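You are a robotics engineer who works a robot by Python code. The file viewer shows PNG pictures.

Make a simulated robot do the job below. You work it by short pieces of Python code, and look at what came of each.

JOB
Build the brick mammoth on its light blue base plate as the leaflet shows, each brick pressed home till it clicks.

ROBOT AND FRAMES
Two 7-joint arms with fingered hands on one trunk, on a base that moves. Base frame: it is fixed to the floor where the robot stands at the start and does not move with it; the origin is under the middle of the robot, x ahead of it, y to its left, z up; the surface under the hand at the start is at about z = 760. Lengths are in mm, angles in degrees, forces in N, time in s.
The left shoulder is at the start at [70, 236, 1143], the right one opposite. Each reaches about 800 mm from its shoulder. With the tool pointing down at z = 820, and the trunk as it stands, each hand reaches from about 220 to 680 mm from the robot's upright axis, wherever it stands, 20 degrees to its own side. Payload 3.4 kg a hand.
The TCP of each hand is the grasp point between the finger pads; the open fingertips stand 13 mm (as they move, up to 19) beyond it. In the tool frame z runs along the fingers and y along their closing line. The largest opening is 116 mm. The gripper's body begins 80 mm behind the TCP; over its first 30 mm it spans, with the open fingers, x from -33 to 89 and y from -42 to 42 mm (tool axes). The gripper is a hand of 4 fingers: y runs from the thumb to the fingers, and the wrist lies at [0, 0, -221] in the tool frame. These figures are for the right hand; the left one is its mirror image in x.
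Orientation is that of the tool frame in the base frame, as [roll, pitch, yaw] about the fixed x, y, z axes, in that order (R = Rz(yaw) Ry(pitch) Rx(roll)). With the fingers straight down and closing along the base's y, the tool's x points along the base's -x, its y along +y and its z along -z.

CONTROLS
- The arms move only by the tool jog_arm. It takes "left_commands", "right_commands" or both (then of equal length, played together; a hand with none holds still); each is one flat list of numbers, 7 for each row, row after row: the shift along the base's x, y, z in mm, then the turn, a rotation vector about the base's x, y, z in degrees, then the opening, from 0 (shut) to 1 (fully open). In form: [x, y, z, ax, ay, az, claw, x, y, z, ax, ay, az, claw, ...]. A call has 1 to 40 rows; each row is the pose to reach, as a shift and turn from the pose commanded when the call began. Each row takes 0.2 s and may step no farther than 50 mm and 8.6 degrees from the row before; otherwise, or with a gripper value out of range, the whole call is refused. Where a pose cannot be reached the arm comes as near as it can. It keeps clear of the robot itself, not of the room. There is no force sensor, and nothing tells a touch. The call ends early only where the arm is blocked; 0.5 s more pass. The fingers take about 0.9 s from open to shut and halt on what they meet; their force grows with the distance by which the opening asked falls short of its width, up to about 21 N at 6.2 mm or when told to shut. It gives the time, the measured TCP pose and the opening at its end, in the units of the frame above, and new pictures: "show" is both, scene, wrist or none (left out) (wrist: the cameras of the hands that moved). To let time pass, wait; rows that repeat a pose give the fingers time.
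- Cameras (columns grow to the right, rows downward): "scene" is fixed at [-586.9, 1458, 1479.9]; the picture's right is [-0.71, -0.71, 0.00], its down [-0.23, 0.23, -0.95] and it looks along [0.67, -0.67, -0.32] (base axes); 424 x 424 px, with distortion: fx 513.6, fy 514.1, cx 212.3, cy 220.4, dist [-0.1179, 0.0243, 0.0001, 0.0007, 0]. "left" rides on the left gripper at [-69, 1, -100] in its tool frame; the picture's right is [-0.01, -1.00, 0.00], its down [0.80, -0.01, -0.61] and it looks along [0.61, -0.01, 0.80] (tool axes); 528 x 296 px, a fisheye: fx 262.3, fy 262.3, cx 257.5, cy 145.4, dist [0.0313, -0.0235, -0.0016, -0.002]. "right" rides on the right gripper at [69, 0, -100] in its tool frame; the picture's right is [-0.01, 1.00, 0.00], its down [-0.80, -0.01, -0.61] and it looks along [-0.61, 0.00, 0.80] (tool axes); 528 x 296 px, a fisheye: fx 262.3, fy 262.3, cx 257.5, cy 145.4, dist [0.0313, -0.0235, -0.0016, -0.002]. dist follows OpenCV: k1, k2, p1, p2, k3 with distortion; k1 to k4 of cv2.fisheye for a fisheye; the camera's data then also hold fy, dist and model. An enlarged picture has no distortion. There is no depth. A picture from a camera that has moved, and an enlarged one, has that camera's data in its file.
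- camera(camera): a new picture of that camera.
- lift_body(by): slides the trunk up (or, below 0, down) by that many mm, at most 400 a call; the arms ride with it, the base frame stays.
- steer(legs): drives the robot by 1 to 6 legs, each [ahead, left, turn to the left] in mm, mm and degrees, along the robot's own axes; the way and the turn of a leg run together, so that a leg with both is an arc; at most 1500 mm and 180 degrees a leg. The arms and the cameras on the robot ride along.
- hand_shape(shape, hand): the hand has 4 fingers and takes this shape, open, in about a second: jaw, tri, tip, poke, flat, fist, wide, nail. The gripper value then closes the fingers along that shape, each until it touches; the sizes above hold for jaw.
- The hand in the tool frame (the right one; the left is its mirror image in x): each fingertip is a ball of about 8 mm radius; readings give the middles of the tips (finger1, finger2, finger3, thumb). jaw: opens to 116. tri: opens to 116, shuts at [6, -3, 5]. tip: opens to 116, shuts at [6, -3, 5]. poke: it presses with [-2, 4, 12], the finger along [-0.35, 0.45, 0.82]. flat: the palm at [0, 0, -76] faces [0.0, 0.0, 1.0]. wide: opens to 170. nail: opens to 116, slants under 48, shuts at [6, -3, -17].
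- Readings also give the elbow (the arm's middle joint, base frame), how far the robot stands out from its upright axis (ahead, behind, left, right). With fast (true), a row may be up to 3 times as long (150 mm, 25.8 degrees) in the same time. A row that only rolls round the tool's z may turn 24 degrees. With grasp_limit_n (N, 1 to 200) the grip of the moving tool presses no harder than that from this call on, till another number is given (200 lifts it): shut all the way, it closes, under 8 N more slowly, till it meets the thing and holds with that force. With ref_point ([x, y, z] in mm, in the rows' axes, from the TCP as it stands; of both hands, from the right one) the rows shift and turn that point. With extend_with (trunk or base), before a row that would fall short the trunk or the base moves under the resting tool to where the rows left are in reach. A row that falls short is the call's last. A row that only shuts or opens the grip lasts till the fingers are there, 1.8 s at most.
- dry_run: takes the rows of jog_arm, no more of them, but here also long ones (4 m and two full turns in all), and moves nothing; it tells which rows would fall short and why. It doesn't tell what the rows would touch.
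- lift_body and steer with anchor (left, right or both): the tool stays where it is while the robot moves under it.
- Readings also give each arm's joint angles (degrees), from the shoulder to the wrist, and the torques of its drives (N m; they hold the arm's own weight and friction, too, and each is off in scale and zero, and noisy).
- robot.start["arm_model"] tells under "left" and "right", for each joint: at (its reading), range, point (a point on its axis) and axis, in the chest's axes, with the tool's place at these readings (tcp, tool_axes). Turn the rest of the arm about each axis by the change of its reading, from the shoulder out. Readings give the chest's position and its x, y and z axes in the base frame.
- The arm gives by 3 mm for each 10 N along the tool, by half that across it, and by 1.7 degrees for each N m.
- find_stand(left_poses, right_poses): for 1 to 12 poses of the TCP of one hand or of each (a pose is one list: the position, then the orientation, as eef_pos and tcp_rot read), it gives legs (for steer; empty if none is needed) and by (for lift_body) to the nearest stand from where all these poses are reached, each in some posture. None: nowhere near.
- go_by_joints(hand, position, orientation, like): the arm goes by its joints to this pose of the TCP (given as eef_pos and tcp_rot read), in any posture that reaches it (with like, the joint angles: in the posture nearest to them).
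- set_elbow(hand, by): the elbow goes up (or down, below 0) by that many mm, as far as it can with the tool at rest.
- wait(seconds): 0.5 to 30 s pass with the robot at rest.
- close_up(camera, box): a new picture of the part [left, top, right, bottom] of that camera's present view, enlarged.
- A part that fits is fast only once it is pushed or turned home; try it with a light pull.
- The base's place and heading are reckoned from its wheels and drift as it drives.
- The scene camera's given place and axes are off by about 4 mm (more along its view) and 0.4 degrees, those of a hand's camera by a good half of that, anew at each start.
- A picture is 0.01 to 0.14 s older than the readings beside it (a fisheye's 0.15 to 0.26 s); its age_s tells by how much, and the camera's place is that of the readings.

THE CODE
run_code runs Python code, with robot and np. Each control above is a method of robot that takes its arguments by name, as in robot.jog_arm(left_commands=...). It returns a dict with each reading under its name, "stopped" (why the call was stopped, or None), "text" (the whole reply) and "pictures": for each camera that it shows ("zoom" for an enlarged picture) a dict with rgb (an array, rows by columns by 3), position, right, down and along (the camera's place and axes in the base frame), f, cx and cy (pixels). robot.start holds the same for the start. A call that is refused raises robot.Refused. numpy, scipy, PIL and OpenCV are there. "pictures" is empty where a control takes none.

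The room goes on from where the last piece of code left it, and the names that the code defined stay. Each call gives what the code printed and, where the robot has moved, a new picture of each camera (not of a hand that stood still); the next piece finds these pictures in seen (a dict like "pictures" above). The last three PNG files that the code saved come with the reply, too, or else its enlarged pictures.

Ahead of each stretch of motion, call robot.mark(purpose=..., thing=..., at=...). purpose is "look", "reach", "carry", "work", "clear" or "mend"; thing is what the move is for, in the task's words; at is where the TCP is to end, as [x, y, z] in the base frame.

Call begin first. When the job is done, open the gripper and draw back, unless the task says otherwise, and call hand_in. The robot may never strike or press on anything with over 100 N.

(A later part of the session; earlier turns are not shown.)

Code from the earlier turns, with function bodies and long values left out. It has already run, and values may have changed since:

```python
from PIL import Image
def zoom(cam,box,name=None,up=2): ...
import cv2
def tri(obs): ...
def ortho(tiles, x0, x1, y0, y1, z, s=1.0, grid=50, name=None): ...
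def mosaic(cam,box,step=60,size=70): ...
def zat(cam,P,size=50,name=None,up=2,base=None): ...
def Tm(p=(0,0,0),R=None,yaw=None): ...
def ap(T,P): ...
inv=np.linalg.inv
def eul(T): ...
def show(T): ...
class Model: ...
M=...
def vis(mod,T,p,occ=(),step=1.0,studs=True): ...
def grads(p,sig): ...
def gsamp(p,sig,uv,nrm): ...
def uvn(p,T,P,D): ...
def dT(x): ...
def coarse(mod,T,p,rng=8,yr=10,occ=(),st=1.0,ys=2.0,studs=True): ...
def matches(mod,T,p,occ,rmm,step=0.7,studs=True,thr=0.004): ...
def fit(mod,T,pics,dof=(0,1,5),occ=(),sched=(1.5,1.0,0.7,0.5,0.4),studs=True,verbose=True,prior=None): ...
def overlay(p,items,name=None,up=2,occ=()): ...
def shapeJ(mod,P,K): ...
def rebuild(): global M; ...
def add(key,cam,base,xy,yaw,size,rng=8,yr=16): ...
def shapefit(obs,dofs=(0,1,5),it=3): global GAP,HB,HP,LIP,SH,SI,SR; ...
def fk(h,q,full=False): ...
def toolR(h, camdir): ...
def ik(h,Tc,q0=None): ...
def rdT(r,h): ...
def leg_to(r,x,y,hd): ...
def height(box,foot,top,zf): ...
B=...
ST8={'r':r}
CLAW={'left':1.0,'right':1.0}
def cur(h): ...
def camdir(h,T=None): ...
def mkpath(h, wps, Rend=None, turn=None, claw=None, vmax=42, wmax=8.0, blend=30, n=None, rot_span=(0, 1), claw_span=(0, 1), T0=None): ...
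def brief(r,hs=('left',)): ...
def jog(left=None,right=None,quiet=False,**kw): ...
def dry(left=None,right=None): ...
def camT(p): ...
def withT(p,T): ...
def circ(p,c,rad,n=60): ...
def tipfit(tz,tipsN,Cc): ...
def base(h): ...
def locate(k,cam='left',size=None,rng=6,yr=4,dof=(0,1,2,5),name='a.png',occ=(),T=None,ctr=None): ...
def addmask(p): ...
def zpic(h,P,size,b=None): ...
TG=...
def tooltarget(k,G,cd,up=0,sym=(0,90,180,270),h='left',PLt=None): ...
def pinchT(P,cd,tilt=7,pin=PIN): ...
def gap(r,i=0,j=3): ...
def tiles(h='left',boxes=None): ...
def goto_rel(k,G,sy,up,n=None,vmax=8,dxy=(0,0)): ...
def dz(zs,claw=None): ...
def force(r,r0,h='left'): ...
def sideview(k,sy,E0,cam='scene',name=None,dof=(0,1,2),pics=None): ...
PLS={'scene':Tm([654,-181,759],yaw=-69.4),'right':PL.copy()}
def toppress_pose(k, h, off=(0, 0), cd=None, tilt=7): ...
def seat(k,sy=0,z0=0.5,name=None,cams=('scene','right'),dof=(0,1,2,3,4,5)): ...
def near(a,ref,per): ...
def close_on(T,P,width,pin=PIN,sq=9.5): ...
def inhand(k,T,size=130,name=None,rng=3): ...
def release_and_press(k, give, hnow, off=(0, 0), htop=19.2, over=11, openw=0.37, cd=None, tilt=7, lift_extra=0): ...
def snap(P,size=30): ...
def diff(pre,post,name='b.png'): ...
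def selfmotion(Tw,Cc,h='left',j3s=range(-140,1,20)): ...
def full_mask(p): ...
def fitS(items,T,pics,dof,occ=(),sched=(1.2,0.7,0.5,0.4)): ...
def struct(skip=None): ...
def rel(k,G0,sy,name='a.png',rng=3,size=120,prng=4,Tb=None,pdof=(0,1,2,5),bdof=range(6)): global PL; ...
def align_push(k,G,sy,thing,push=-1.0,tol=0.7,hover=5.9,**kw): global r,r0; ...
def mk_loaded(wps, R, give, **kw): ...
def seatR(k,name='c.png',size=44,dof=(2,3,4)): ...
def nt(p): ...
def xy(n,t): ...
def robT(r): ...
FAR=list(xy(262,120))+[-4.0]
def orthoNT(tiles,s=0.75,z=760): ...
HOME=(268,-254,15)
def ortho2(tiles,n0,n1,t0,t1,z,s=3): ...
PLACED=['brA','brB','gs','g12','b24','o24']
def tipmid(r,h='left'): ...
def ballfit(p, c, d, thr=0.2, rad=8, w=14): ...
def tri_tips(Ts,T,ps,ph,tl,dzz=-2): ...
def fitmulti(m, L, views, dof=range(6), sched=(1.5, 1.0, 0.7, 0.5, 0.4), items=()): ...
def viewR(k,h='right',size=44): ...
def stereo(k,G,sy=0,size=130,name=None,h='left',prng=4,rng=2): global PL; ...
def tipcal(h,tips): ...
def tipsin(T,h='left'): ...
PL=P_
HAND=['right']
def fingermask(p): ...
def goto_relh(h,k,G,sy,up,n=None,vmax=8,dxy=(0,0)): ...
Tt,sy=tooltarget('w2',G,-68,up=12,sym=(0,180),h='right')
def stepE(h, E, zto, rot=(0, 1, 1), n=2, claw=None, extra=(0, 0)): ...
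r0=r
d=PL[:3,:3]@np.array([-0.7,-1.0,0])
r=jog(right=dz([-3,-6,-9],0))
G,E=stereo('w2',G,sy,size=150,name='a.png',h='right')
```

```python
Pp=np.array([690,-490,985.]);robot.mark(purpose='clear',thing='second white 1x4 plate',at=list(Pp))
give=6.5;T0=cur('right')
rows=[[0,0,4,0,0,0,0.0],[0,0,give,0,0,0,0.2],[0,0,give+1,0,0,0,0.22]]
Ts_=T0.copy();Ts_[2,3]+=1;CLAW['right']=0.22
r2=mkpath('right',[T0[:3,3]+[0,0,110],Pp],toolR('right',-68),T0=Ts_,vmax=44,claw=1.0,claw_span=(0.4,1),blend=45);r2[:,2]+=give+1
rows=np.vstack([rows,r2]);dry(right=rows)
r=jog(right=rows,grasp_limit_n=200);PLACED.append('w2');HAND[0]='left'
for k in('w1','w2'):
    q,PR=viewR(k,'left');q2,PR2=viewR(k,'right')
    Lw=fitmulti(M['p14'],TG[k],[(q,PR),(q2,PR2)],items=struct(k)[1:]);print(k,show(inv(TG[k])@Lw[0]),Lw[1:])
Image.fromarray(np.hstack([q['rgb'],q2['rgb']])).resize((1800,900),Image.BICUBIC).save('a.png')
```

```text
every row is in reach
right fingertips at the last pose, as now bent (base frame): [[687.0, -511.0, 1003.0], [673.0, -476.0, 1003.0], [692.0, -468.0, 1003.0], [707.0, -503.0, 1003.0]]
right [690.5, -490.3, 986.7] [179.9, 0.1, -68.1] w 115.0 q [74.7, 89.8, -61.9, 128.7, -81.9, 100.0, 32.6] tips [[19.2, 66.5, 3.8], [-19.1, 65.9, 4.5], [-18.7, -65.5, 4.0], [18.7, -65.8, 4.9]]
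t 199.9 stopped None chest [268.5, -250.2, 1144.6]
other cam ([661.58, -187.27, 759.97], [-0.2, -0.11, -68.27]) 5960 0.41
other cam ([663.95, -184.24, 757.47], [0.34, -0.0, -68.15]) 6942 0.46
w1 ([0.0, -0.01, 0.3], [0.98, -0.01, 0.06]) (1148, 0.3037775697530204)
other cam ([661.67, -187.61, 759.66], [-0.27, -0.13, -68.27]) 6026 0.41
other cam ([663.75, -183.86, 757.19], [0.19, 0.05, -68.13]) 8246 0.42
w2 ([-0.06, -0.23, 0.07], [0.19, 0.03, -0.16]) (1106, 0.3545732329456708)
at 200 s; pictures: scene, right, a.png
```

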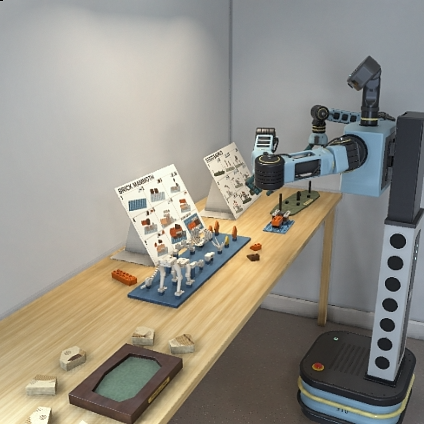

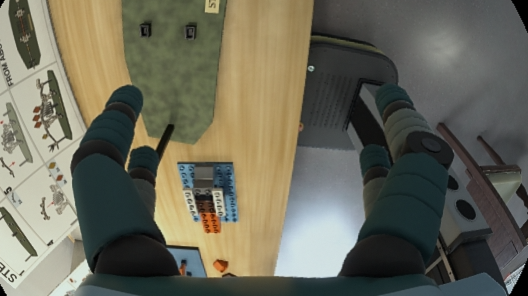

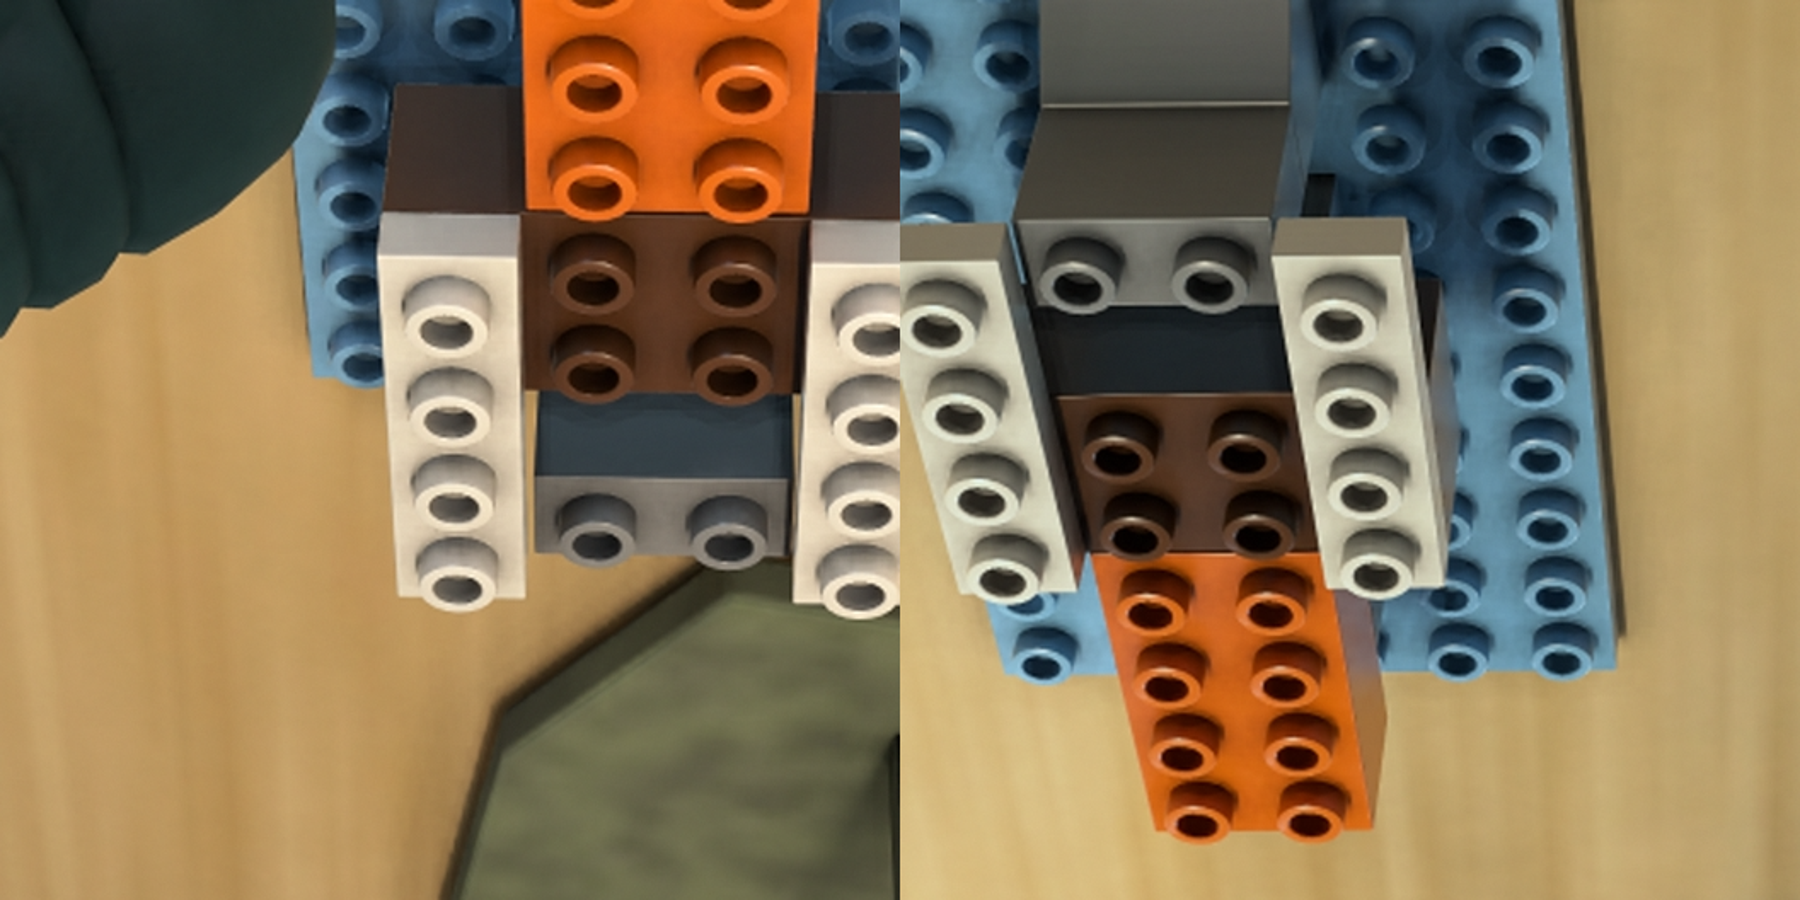

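```python
r=ST8['r'];To=B['o26'][1];print(show(To),nt(To[:3,3]),FAR)
leg=leg_to(r,*FAR);x0,y0,h0=r['robot x, y, heading'];print(leg)
for f in np.linspace(0,1,7):
    th=leg[2]*f;k_=np.sinc(np.radians(th/2)/np.pi);a=np.radians(h0+th/2)
    pos=np.array([x0,y0])+f*k_*np.array([leg[0]*np.cos(a)-leg[1]*np.sin(a),leg[0]*np.sin(a)+leg[1]*np.cos(a)])
    Tr=Tm([*pos,0],yaw=h0+th);print(round(f,2),nt(Tr[:3,3]),'left',nt(ap(Tr,[440,400,0])),'right',nt(ap(Tr@inv(robT(r)),r['right_eef_pos'])))
ps=zoom('scene',[95,230,195,330],'a.png',up=3)
```

```text
([684.95, 593.01, 759.0], [0.0, 0.0, 1.84]) [850. 314.] [np.float64(203.02660055504677), np.float64(204.50965617070867), -4.0]
[-17.685628481339297, 459.60624827491733, -19.0]
0.0 [ 160. -326.] left [637.  29.] right [ 474. -702.]
0.17 [ 166. -250.] left [662.  78.] right [ 459. -642.]
0.33 [ 177. -174.] left [691. 126.] right [ 448. -582.]
0.5 [192. -99.] left [721. 173.] right [ 440. -521.]
0.67 [212. -25.] left [755. 217.] right [ 436. -460.]
0.83 [235.  48.] left [791. 260.] right [ 434. -399.]
1.0 [262. 120.] left [829. 301.] right [ 437. -337.]
at 200 s; pictures: a.png
```

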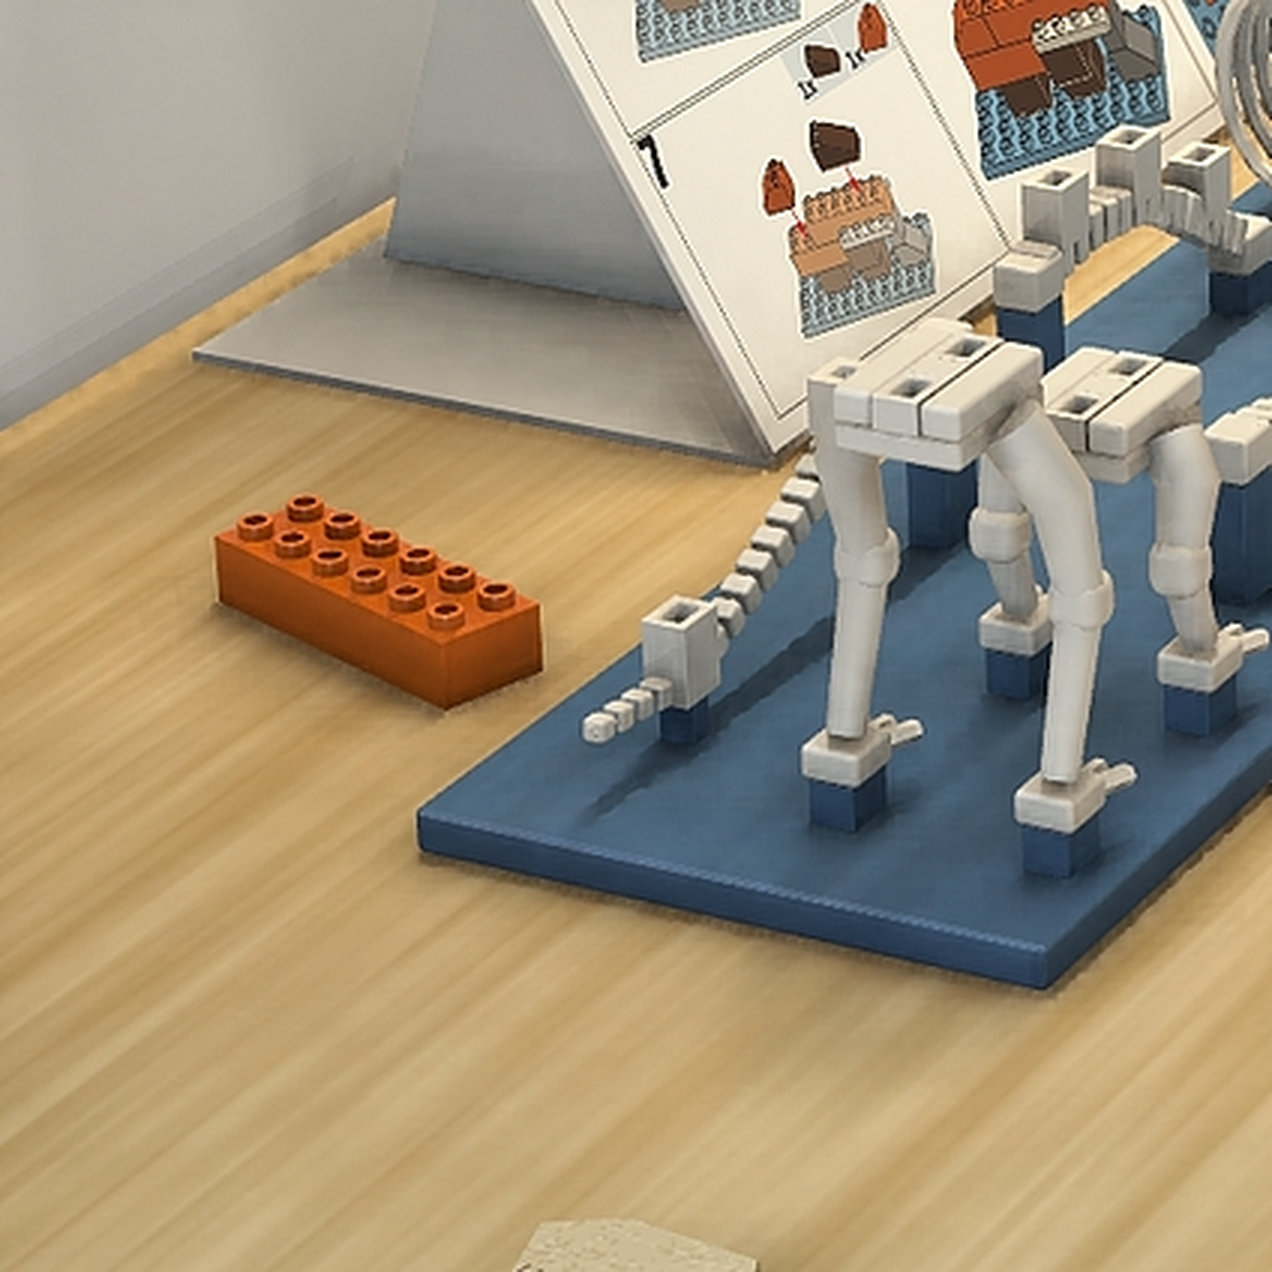

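```python
robot.mark(purpose='reach',thing='orange 2x6 brick',at=[678,587,772])
ST8['r']=robot.hand_shape(shape='jaw',hand='left');CLAW['left']=1.0;r=ST8['r']
Pr=ap(robT(r),[440,400,960])
rows=mkpath('left',[Pr],toolR('left',201),turn=89,claw=0.55);dry(rows)
r=jog(rows,grasp_limit_n=200)
r=robot.steer(legs=[leg_to(r,*FAR)]);ST8['r']=r;print(r['stopped'],r['robot x, y, heading'],r['left_eef_pos'],camdir('left'))
b=base('left');Image.fromarray(cv2.resize(b['rgb'],None,fx=2.5,fy=2.5,interpolation=cv2.INTER_CUBIC)).save('b.png')
T=locate('o26',rng=20,yr=6,size=140,name='a.png')
```

```text
every row is in reach
left fingertips at the last pose, as now bent (base frame): [[592.0, 184.0, 955.0], [628.0, 197.0, 956.0], [581.0, 319.0, 955.0], [546.0, 304.0, 955.0]]
left [586.6, 251.1, 959.4] [-179.7, 0.2, 21.1] w 63.2 q [73.6, 78.1, -65.2, 103.2, -91.5, 99.4, 120.4] tips [[-18.9, 38.7, 4.8], [19.1, 38.9, 5.4], [18.7, -39.9, 4.4], [-19.2, -39.5, 4.7]]
t 204.6 stopped None chest [268.2, -249.7, 1144.6]
None [201.2, 208.6, -4.1] [667.1, 581.7, 958.8] -177.8
fit ([698.21, 592.6, 759.24], [0.0, 0.0, 1.62]) n 1231 med px 0.27
at 208 s; pictures: scene, right, left, b.png, a.png
```

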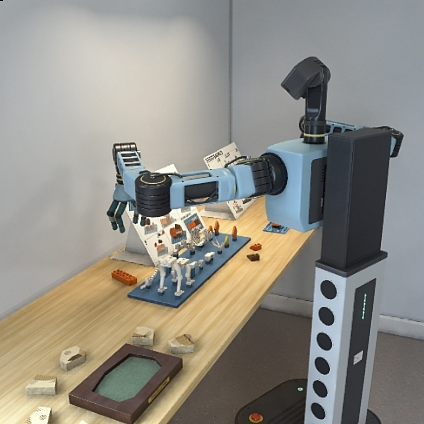

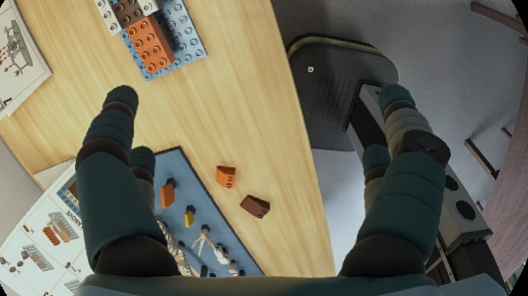

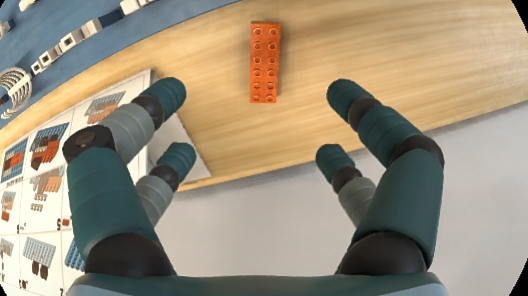

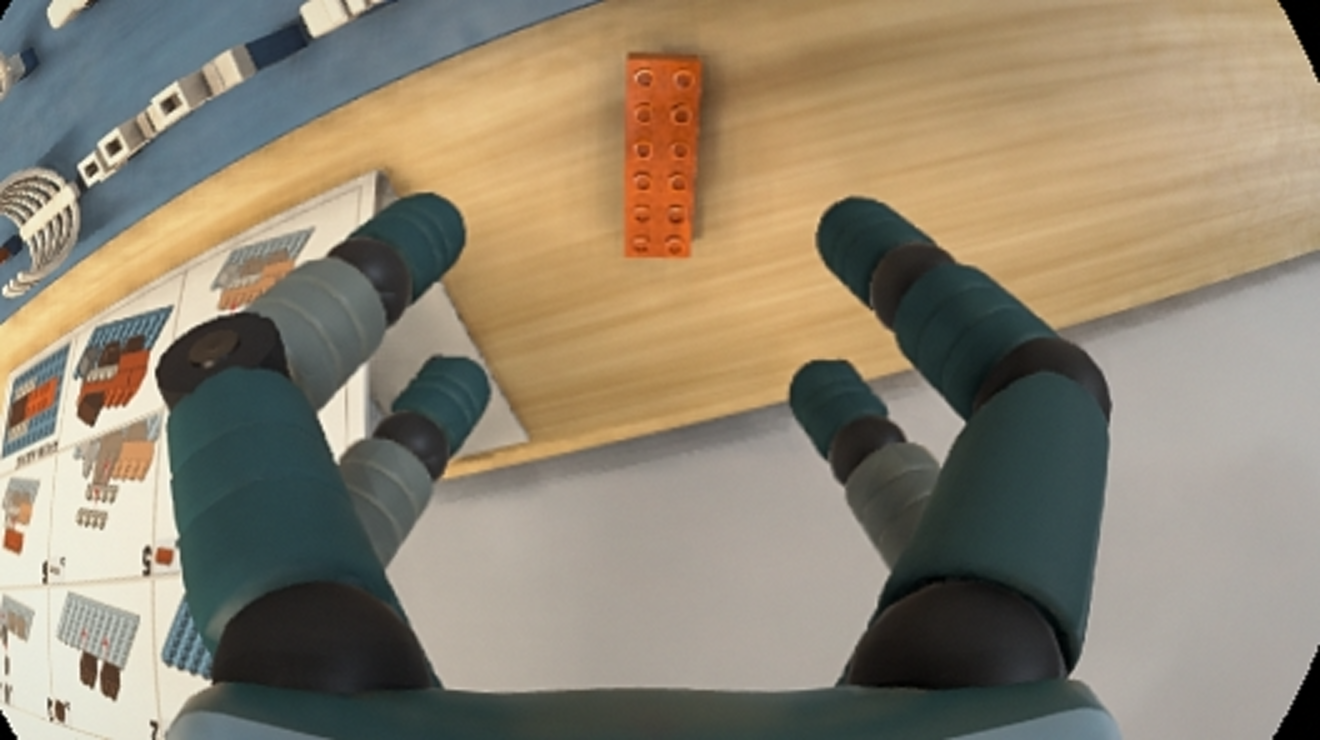

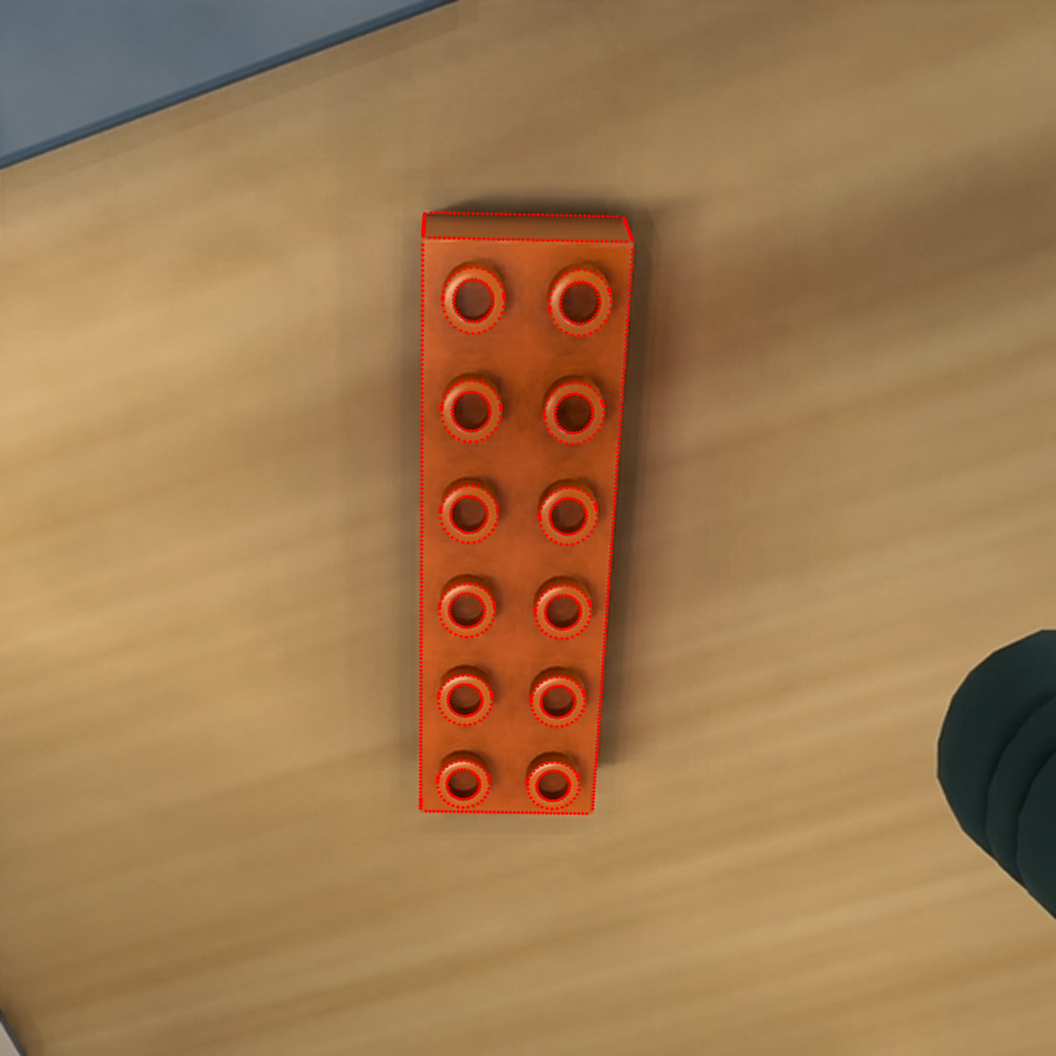

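```python
B['o26'][1]=T;Pl=[-38,0,13.5]
Tg=pinchT(ap(T,Pl)+[0,0,2],eul(T)[2]+180,7);robot.mark(purpose='reach',thing='orange 2x6 brick',at=list(Tg[:3,3]))
print('camera',nt(ap(Tg,[-80,0,-92])),ap(Tg,[-80,0,-92])[2])
rows=mkpath('left',[Tg[:3,3]+[3,0,70],Tg[:3,3]],Tg[:3,:3],claw=0.45,vmax=34,rot_span=(0,0.7));dry(rows)
r=jog(rows)
T=locate('o26',rng=4,yr=2,size=200,name='a.png',dof=range(6));tipsin(T)
ps=zoom('scene',[95,230,175,310],'b.png',up=2)
```

```text
camera [758. 345.] 863.0828806808618
every row is in reach
left fingertips at the last pose, as now bent (base frame): [[660.0, 552.0, 775.0], [698.0, 553.0, 780.0], [696.0, 632.0, 781.0], [658.0, 631.0, 775.0]]
left [677.6, 590.9, 783.8] [179.9, -7.2, 1.6] w 51.7 q [54.6, 77.5, -74.7, 99.9, -104.6, 66.1, 119.9] tips [[-18.2, 34.0, 5.3], [19.4, 33.0, 5.3], [19.0, -34.8, 5.5], [-19.0, -34.4, 4.7]]
t 209.7 stopped None chest [203.1, 209.8, 1145.5]
fit ([696.55, 591.52, 758.44], [-0.16, -0.37, 1.5]) n 1197 med px 0.27
tips in brick frame [[-36.2, -34.2, 18.0], [1.1, -33.2, 22.5], [0.7, 34.6, 22.3], [-37.2, 34.2, 18.6]]
at 210 s; pictures: scene, left, a.png, b.png
```

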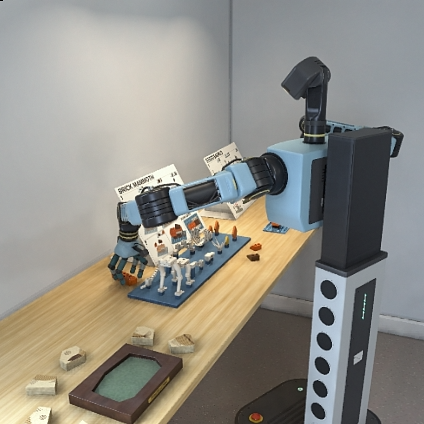

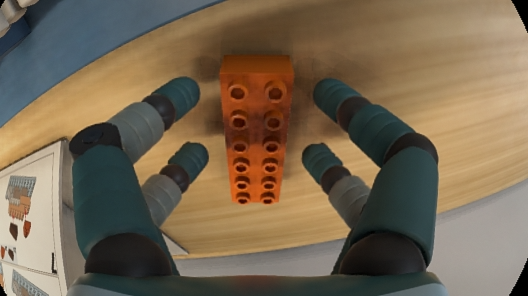

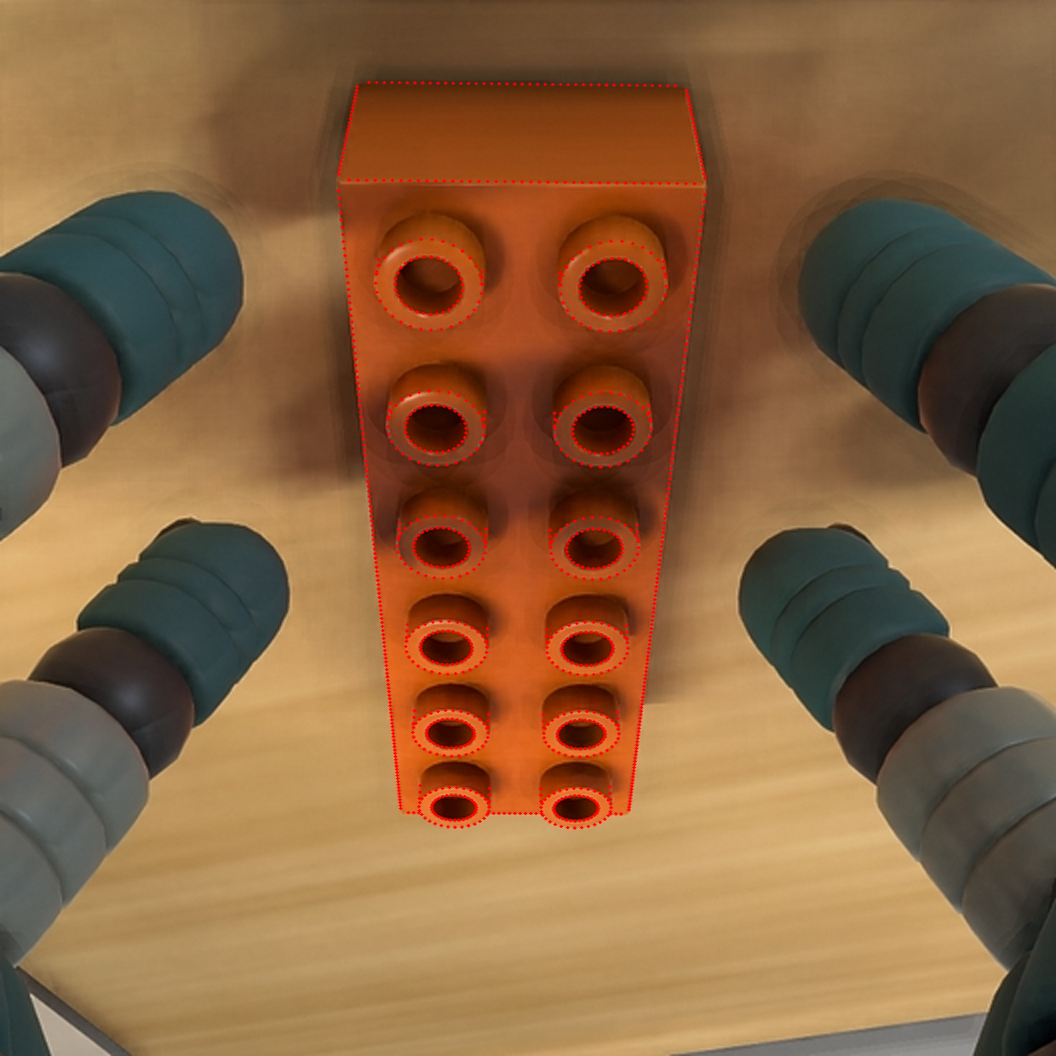

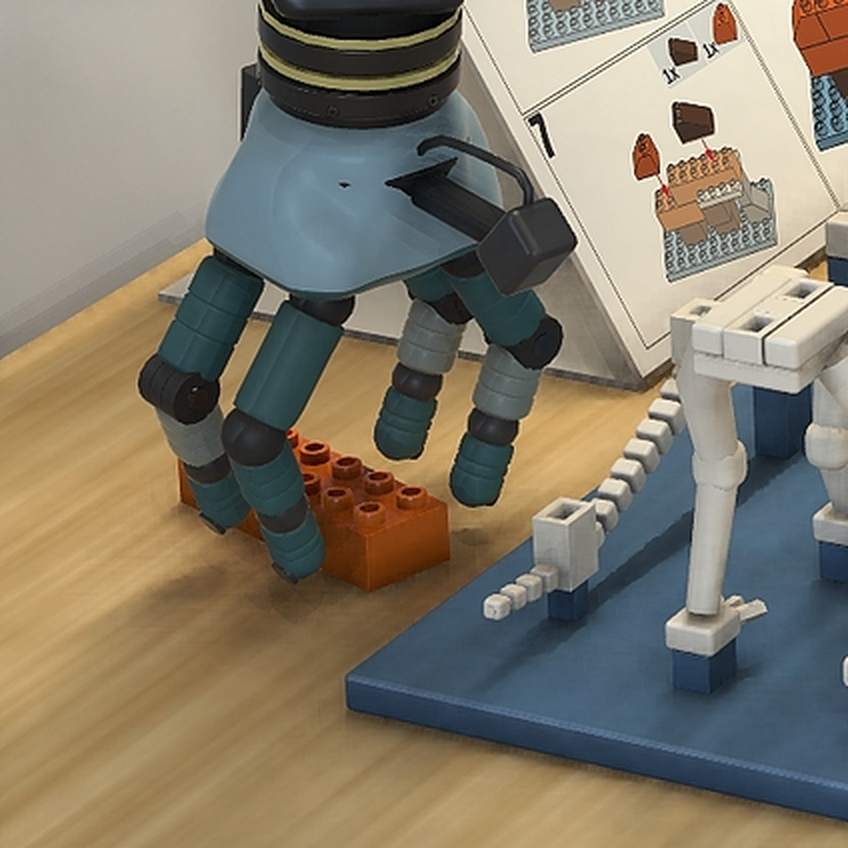

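```python
r=close_on(T,[-38,0,13.7],31.6)
T1=locate('o26',T=T,rng=2,yr=2,size=200,name=None,dof=range(6));tipsin(T1);G0=inv(cur('left'))@T1
robot.mark(purpose='carry',thing='orange 2x6 brick',at=list(ap(PL,[-3,0,65])))
r=jog(dz([6,16,30]))
G=inhand('o26',cur('left')@G0,size=200,name='a.png',rng=2);print(show(G0))
```

```text
left [676.7, 591.6, 778.5] [179.9, -7.2, 1.6] w 32.5 q [54.1, 77.1, -74.9, 99.3, -104.9, 65.3, 119.9] tips [[-19.3, 20.3, 2.9], [18.7, 20.7, 2.5], [19.4, -20.5, 2.7], [-19.2, -22.3, 2.2]]
t 210.9 stopped None chest [203.1, 209.8, 1145.5]
fit ([695.81, 592.07, 761.01], [0.02, 0.29, 0.47]) n 1126 med px 0.3
tips in brick frame [[-37.6, -21.0, 12.0], [0.1, -20.6, 17.4], [-0.0, 20.6, 17.2], [-38.4, 21.6, 12.7]]
left [676.3, 590.9, 808.2] [180.0, -7.2, 1.6] w 32.5 q [56.0, 79.4, -72.8, 102.4, -103.2, 69.1, 119.9] tips [[-19.3, 20.3, 2.9], [18.7, 20.7, 2.5], [19.4, -20.5, 2.7], [-19.2, -22.3, 2.2]]
t 212.0 stopped None chest [202.9, 209.8, 1145.5]
fit ([695.47, 591.44, 790.75], [0.15, 0.25, 0.5]) n 1105 med px 0.26
G ([16.84, -0.01, 19.72], [-179.99, -7.44, 1.1])
tips in brick frame [[-37.6, -21.0, 12.0], [0.0, -20.7, 17.4], [-0.1, 20.5, 17.2], [-38.4, 21.6, 12.6]]
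([16.77, 0.02, 19.74], [179.98, -7.49, 1.12])
at 212 s; pictures: scene, left, a.png
```

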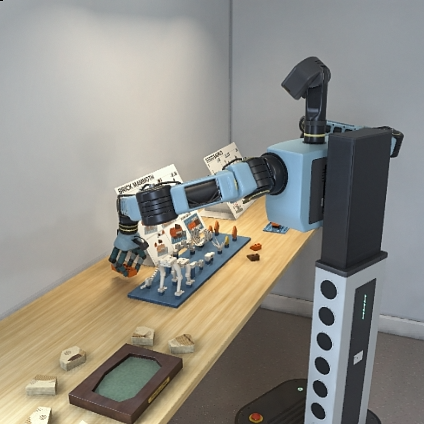

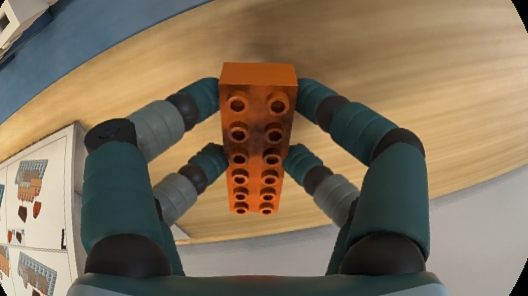

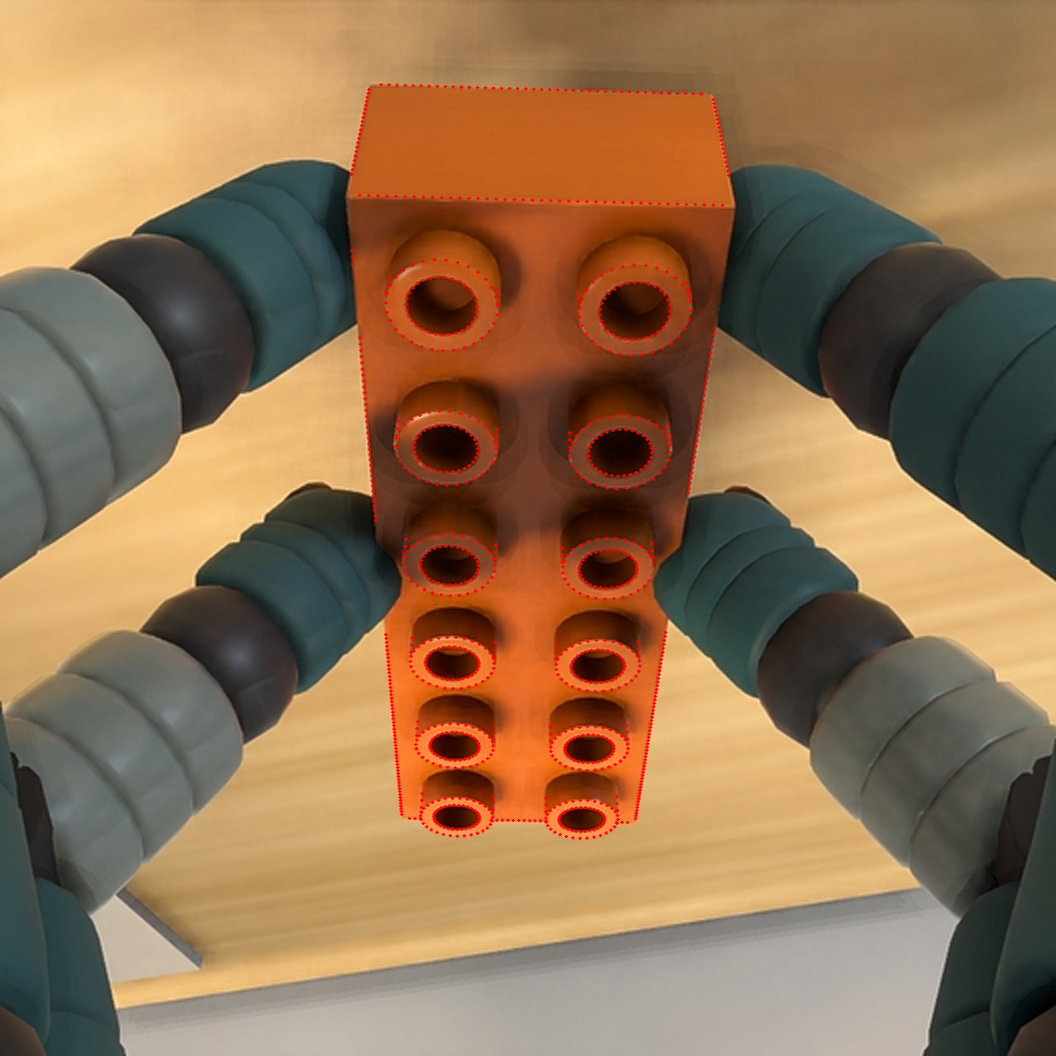

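```python
p0=cur('left')[:3,3]
rows=mkpath('left',[p0+[0,0,60],[655,565,965]],None,vmax=42);r=jog(rows)
r=robot.steer(legs=[leg_to(r,*HOME)]);ST8['r']=r;print(r['stopped'],r['robot x, y, heading'],r['left_eef_pos'],camdir('left'))
G=inhand('o26',cur('left')@G,size=200,name=None,rng=1)
b=base('right');it_=struct('o26');p=zpic('right',ap(PL,[0,0,15]),120,b)
P_=coarse(M['plate'],Tm(PL[:3,3],yaw=eul(PL)[2]),p,14,2,[(m2,PL@L) for m2,L in it_[1:]],ys=1.0)
P_,n,e=fitS(it_,P_,[p],(0,1,2,5),sched=(1.5,1.0,0.7,0.5));print(show(P_),n,e);overlay(p,[(m2,P_@L) for m2,L in it_],'a.png')
```

```text
left [653.7, 564.3, 965.5] [-179.9, -7.2, 1.6] w 32.5 q [67.9, 84.2, -59.7, 114.3, -92.7, 92.5, 124.7] tips [[-19.3, 20.3, 2.9], [18.7, 20.7, 2.5], [19.4, -20.5, 2.7], [-19.2, -22.3, 2.2]]
t 213.4 stopped None chest [203.0, 209.8, 1145.5]
None [264.4, -257.2, 14.2] [587.1, 219.8, 965.2] -160.20000000000002
fit ([605.26, 226.35, 947.64], [0.1, 0.42, 18.71]) n 1117 med px 0.26
G ([17.02, 0.02, 19.78], [179.86, -7.42, 1.12])
tips in brick frame [[-37.8, -21.0, 12.1], [-0.2, -20.7, 17.4], [-0.2, 20.5, 17.2], [-38.6, 21.6, 12.8]]
([660.89, -188.69, 760.0], [0.0, 0.0, -68.13]) 5280 0.4463931022294829
at 216 s; pictures: scene, right, left, a.png
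```

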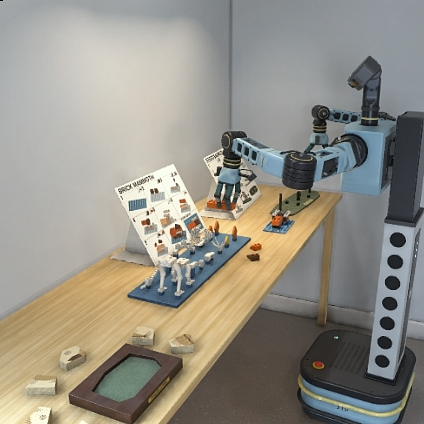

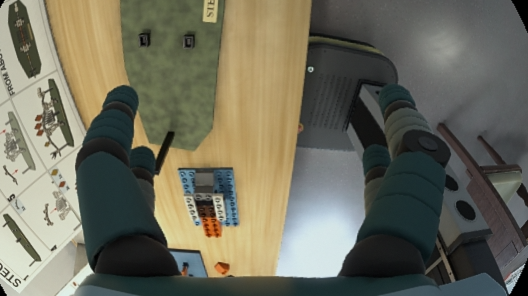

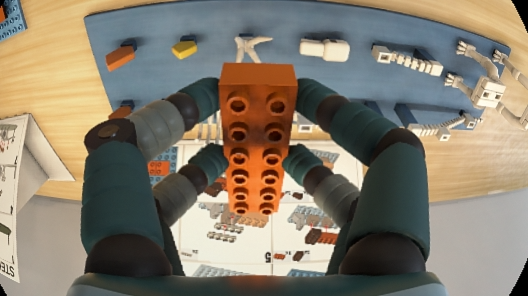

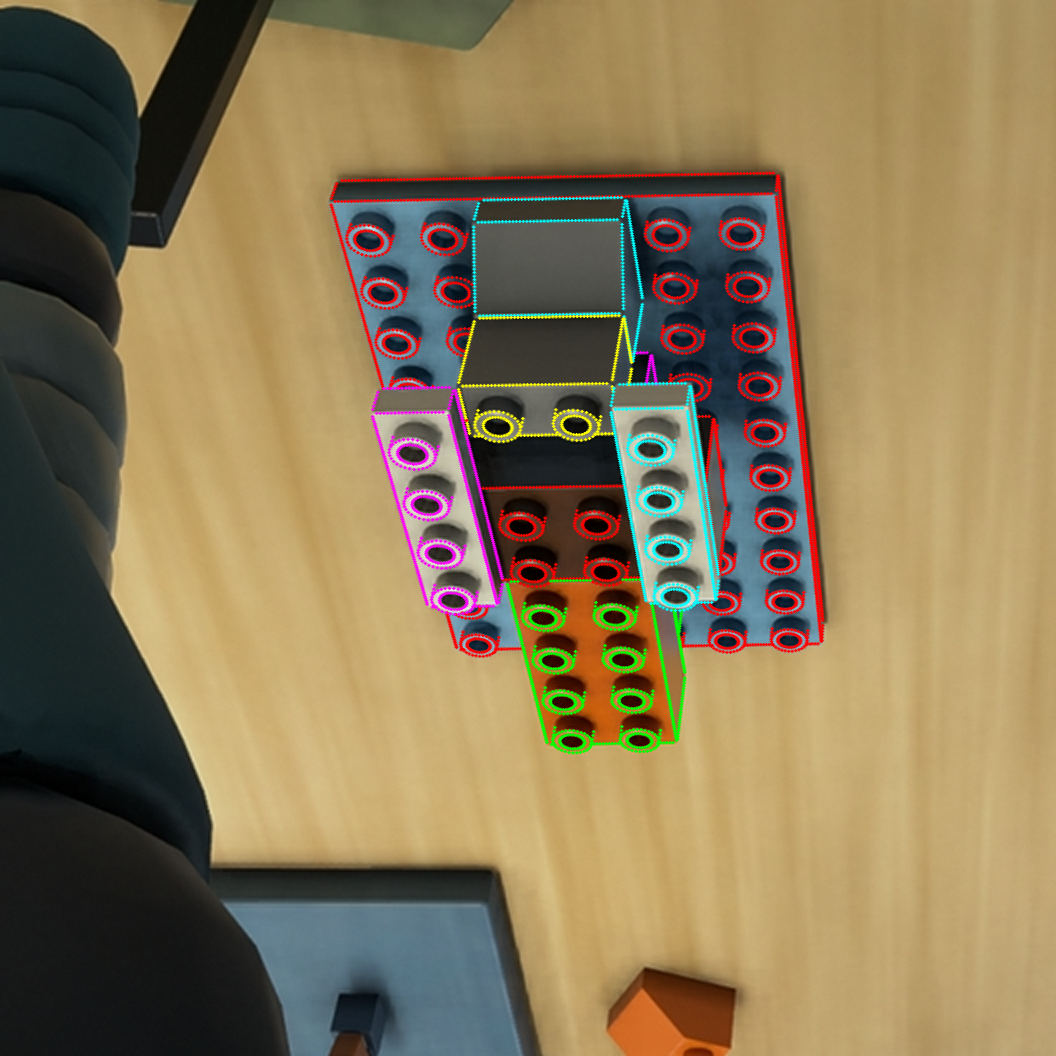

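```python
PLS['right']=P_;PL=P_@Tm([1.5,-0.8,0])
Tt,sy=tooltarget('o26',G,112,up=17,sym=(0,180));p1=Tt[:3,3];print(show(Tt),sy)
robot.mark(purpose='carry',thing='orange 2x6 brick',at=list(p1))
rows=mkpath('left',[ap(PL,[-130,10,170]),p1+[0,0,25],p1],Tt[:3,:3],turn=-88,vmax=42,rot_span=(0,0.85));dry(rows)
r=jog(rows)
G,E=stereo('o26',G,sy,size=190,name='a.png',h='left',prng=6)
```

```text
([659.1, -187.33, 839.22], [180.0, -7.42, -67.02]) 0
every row is in reach
left fingertips at the last pose, as now bent (base frame): [[633.0, -175.0, 833.0], [647.0, -210.0, 838.0], [686.0, -194.0, 838.0], [672.0, -159.0, 833.0]]
left [659.7, -185.7, 837.5] [180.0, -7.7, -67.1] w 32.5 q [66.6, 18.9, -81.6, 102.6, -111.6, 87.3, 89.8] tips [[-19.3, 20.3, 2.9], [19.3, 20.2, 3.1], [19.4, -20.5, 2.7], [-19.2, -22.3, 2.2]]
t 220.1 stopped None chest [269.8, -256.4, 1144.0]
own cam ([660.16, -184.19, 758.85], [-0.19, -0.26, -68.49]) 1761 0.47
mono ([4.92, -0.63, 16.57], [0.18, 0.0, 0.36])
other cam ([658.44, -182.11, 758.48], [0.45, 0.38, -68.34]) 6108 0.46
G ([16.82, -0.18, 19.37], [179.65, -7.35, 0.85])
stereo: brick vs target ([4.76, -0.54, 16.81], [-0.05, -0.1, 0.55]) 2211 0.59
at 220 s; pictures: scene, left, a.png
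```

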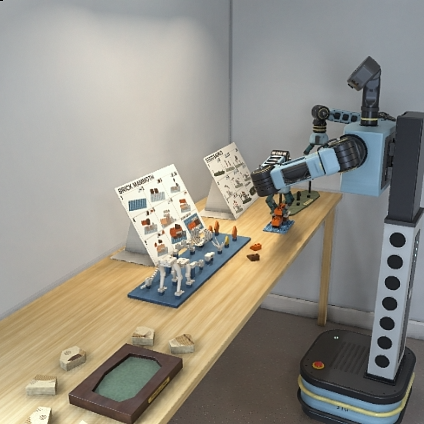

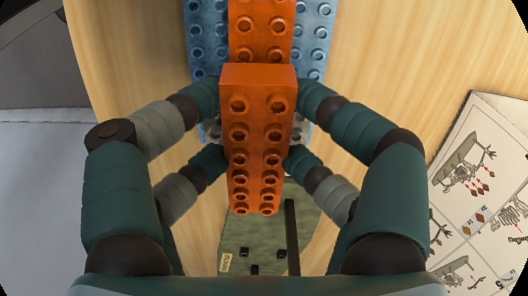

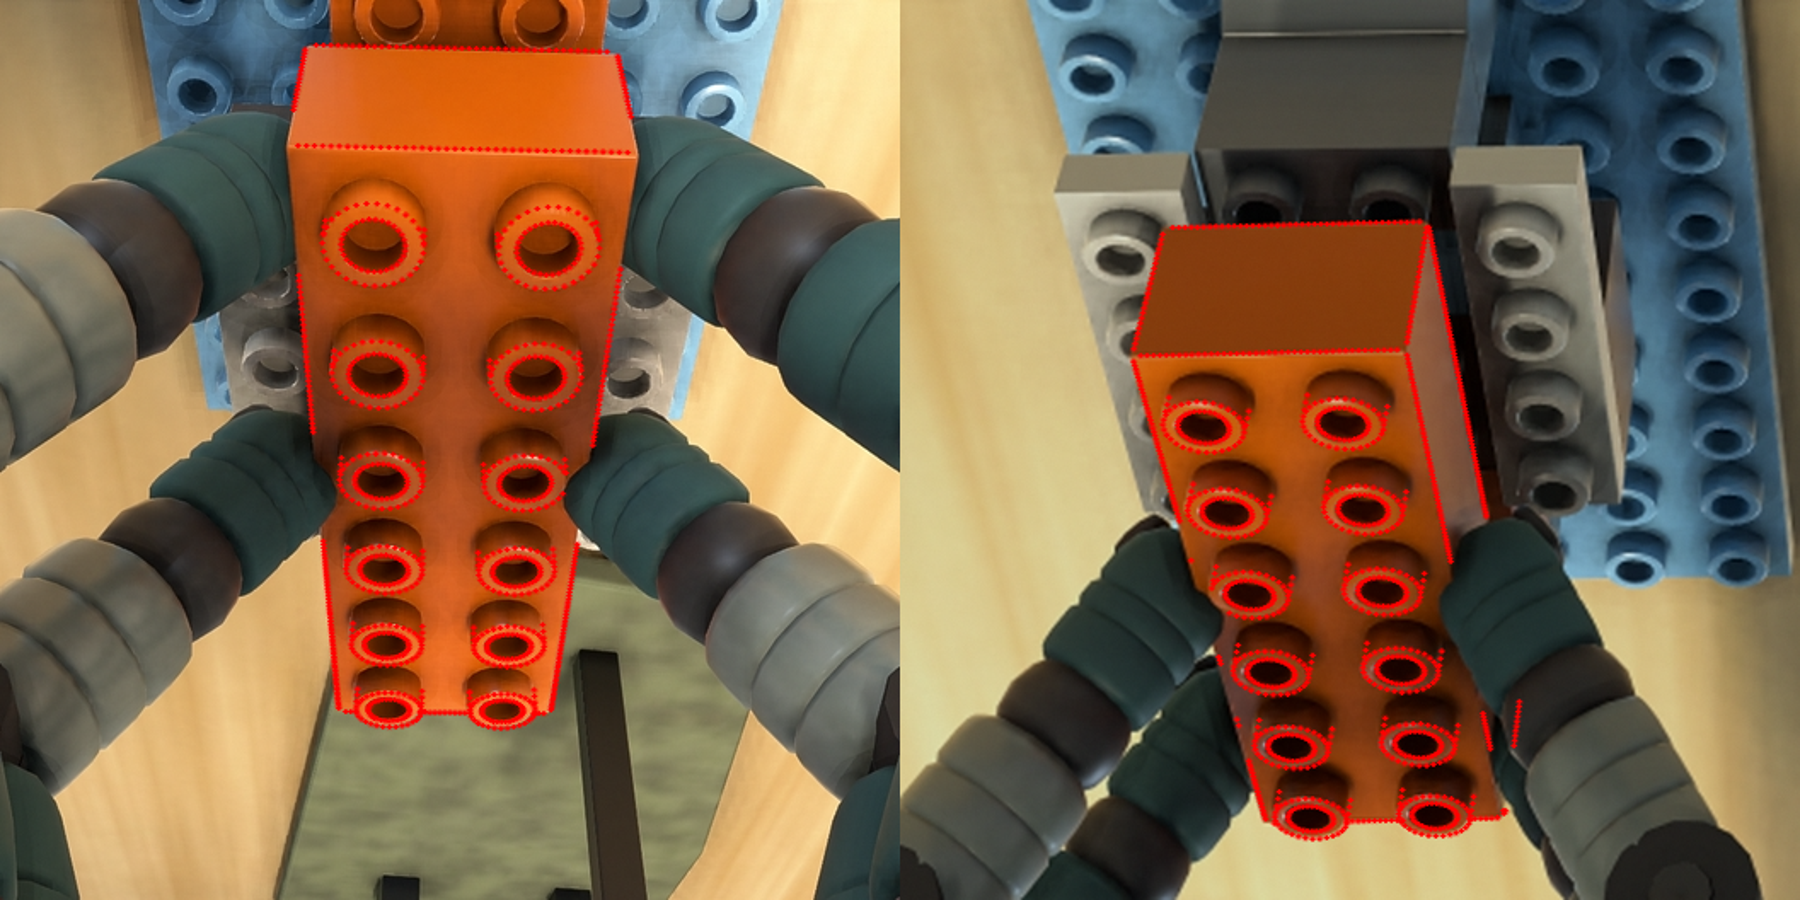

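```python
r=jog(stepE('left',E,8.2,rot=(1,1,0.85),n=3,extra=(0,-0.1)));r0=r
G,E=stereo('o26',G,sy,size=190,name='a.png',h='left')
```

```text
left [657.5, -180.0, 828.9] [179.9, -7.6, -67.6] w 32.5 q [66.0, 20.1, -82.1, 103.0, -112.0, 86.5, 88.7] tips [[-19.3, 20.3, 2.9], [19.3, 20.2, 3.1], [19.4, -20.5, 2.7], [-19.2, -22.3, 2.2]]
t 221.2 stopped None chest [269.7, -256.3, 1144.0]
own cam ([659.53, -184.58, 758.04], [-0.2, -0.23, -68.57]) 1671 0.48
mono ([-1.44, -0.02, 8.81], [0.1, 0.1, -0.08])
other cam ([658.45, -182.24, 758.61], [0.45, 0.4, -68.36]) 5982 0.45
G ([16.85, -0.18, 19.4], [179.67, -7.33, 0.88])
stereo: brick vs target ([-1.53, 0.07, 9.0], [-0.11, -0.04, 0.09]) 2223 0.56
at 221 s; pictures: scene, left, a.png
```

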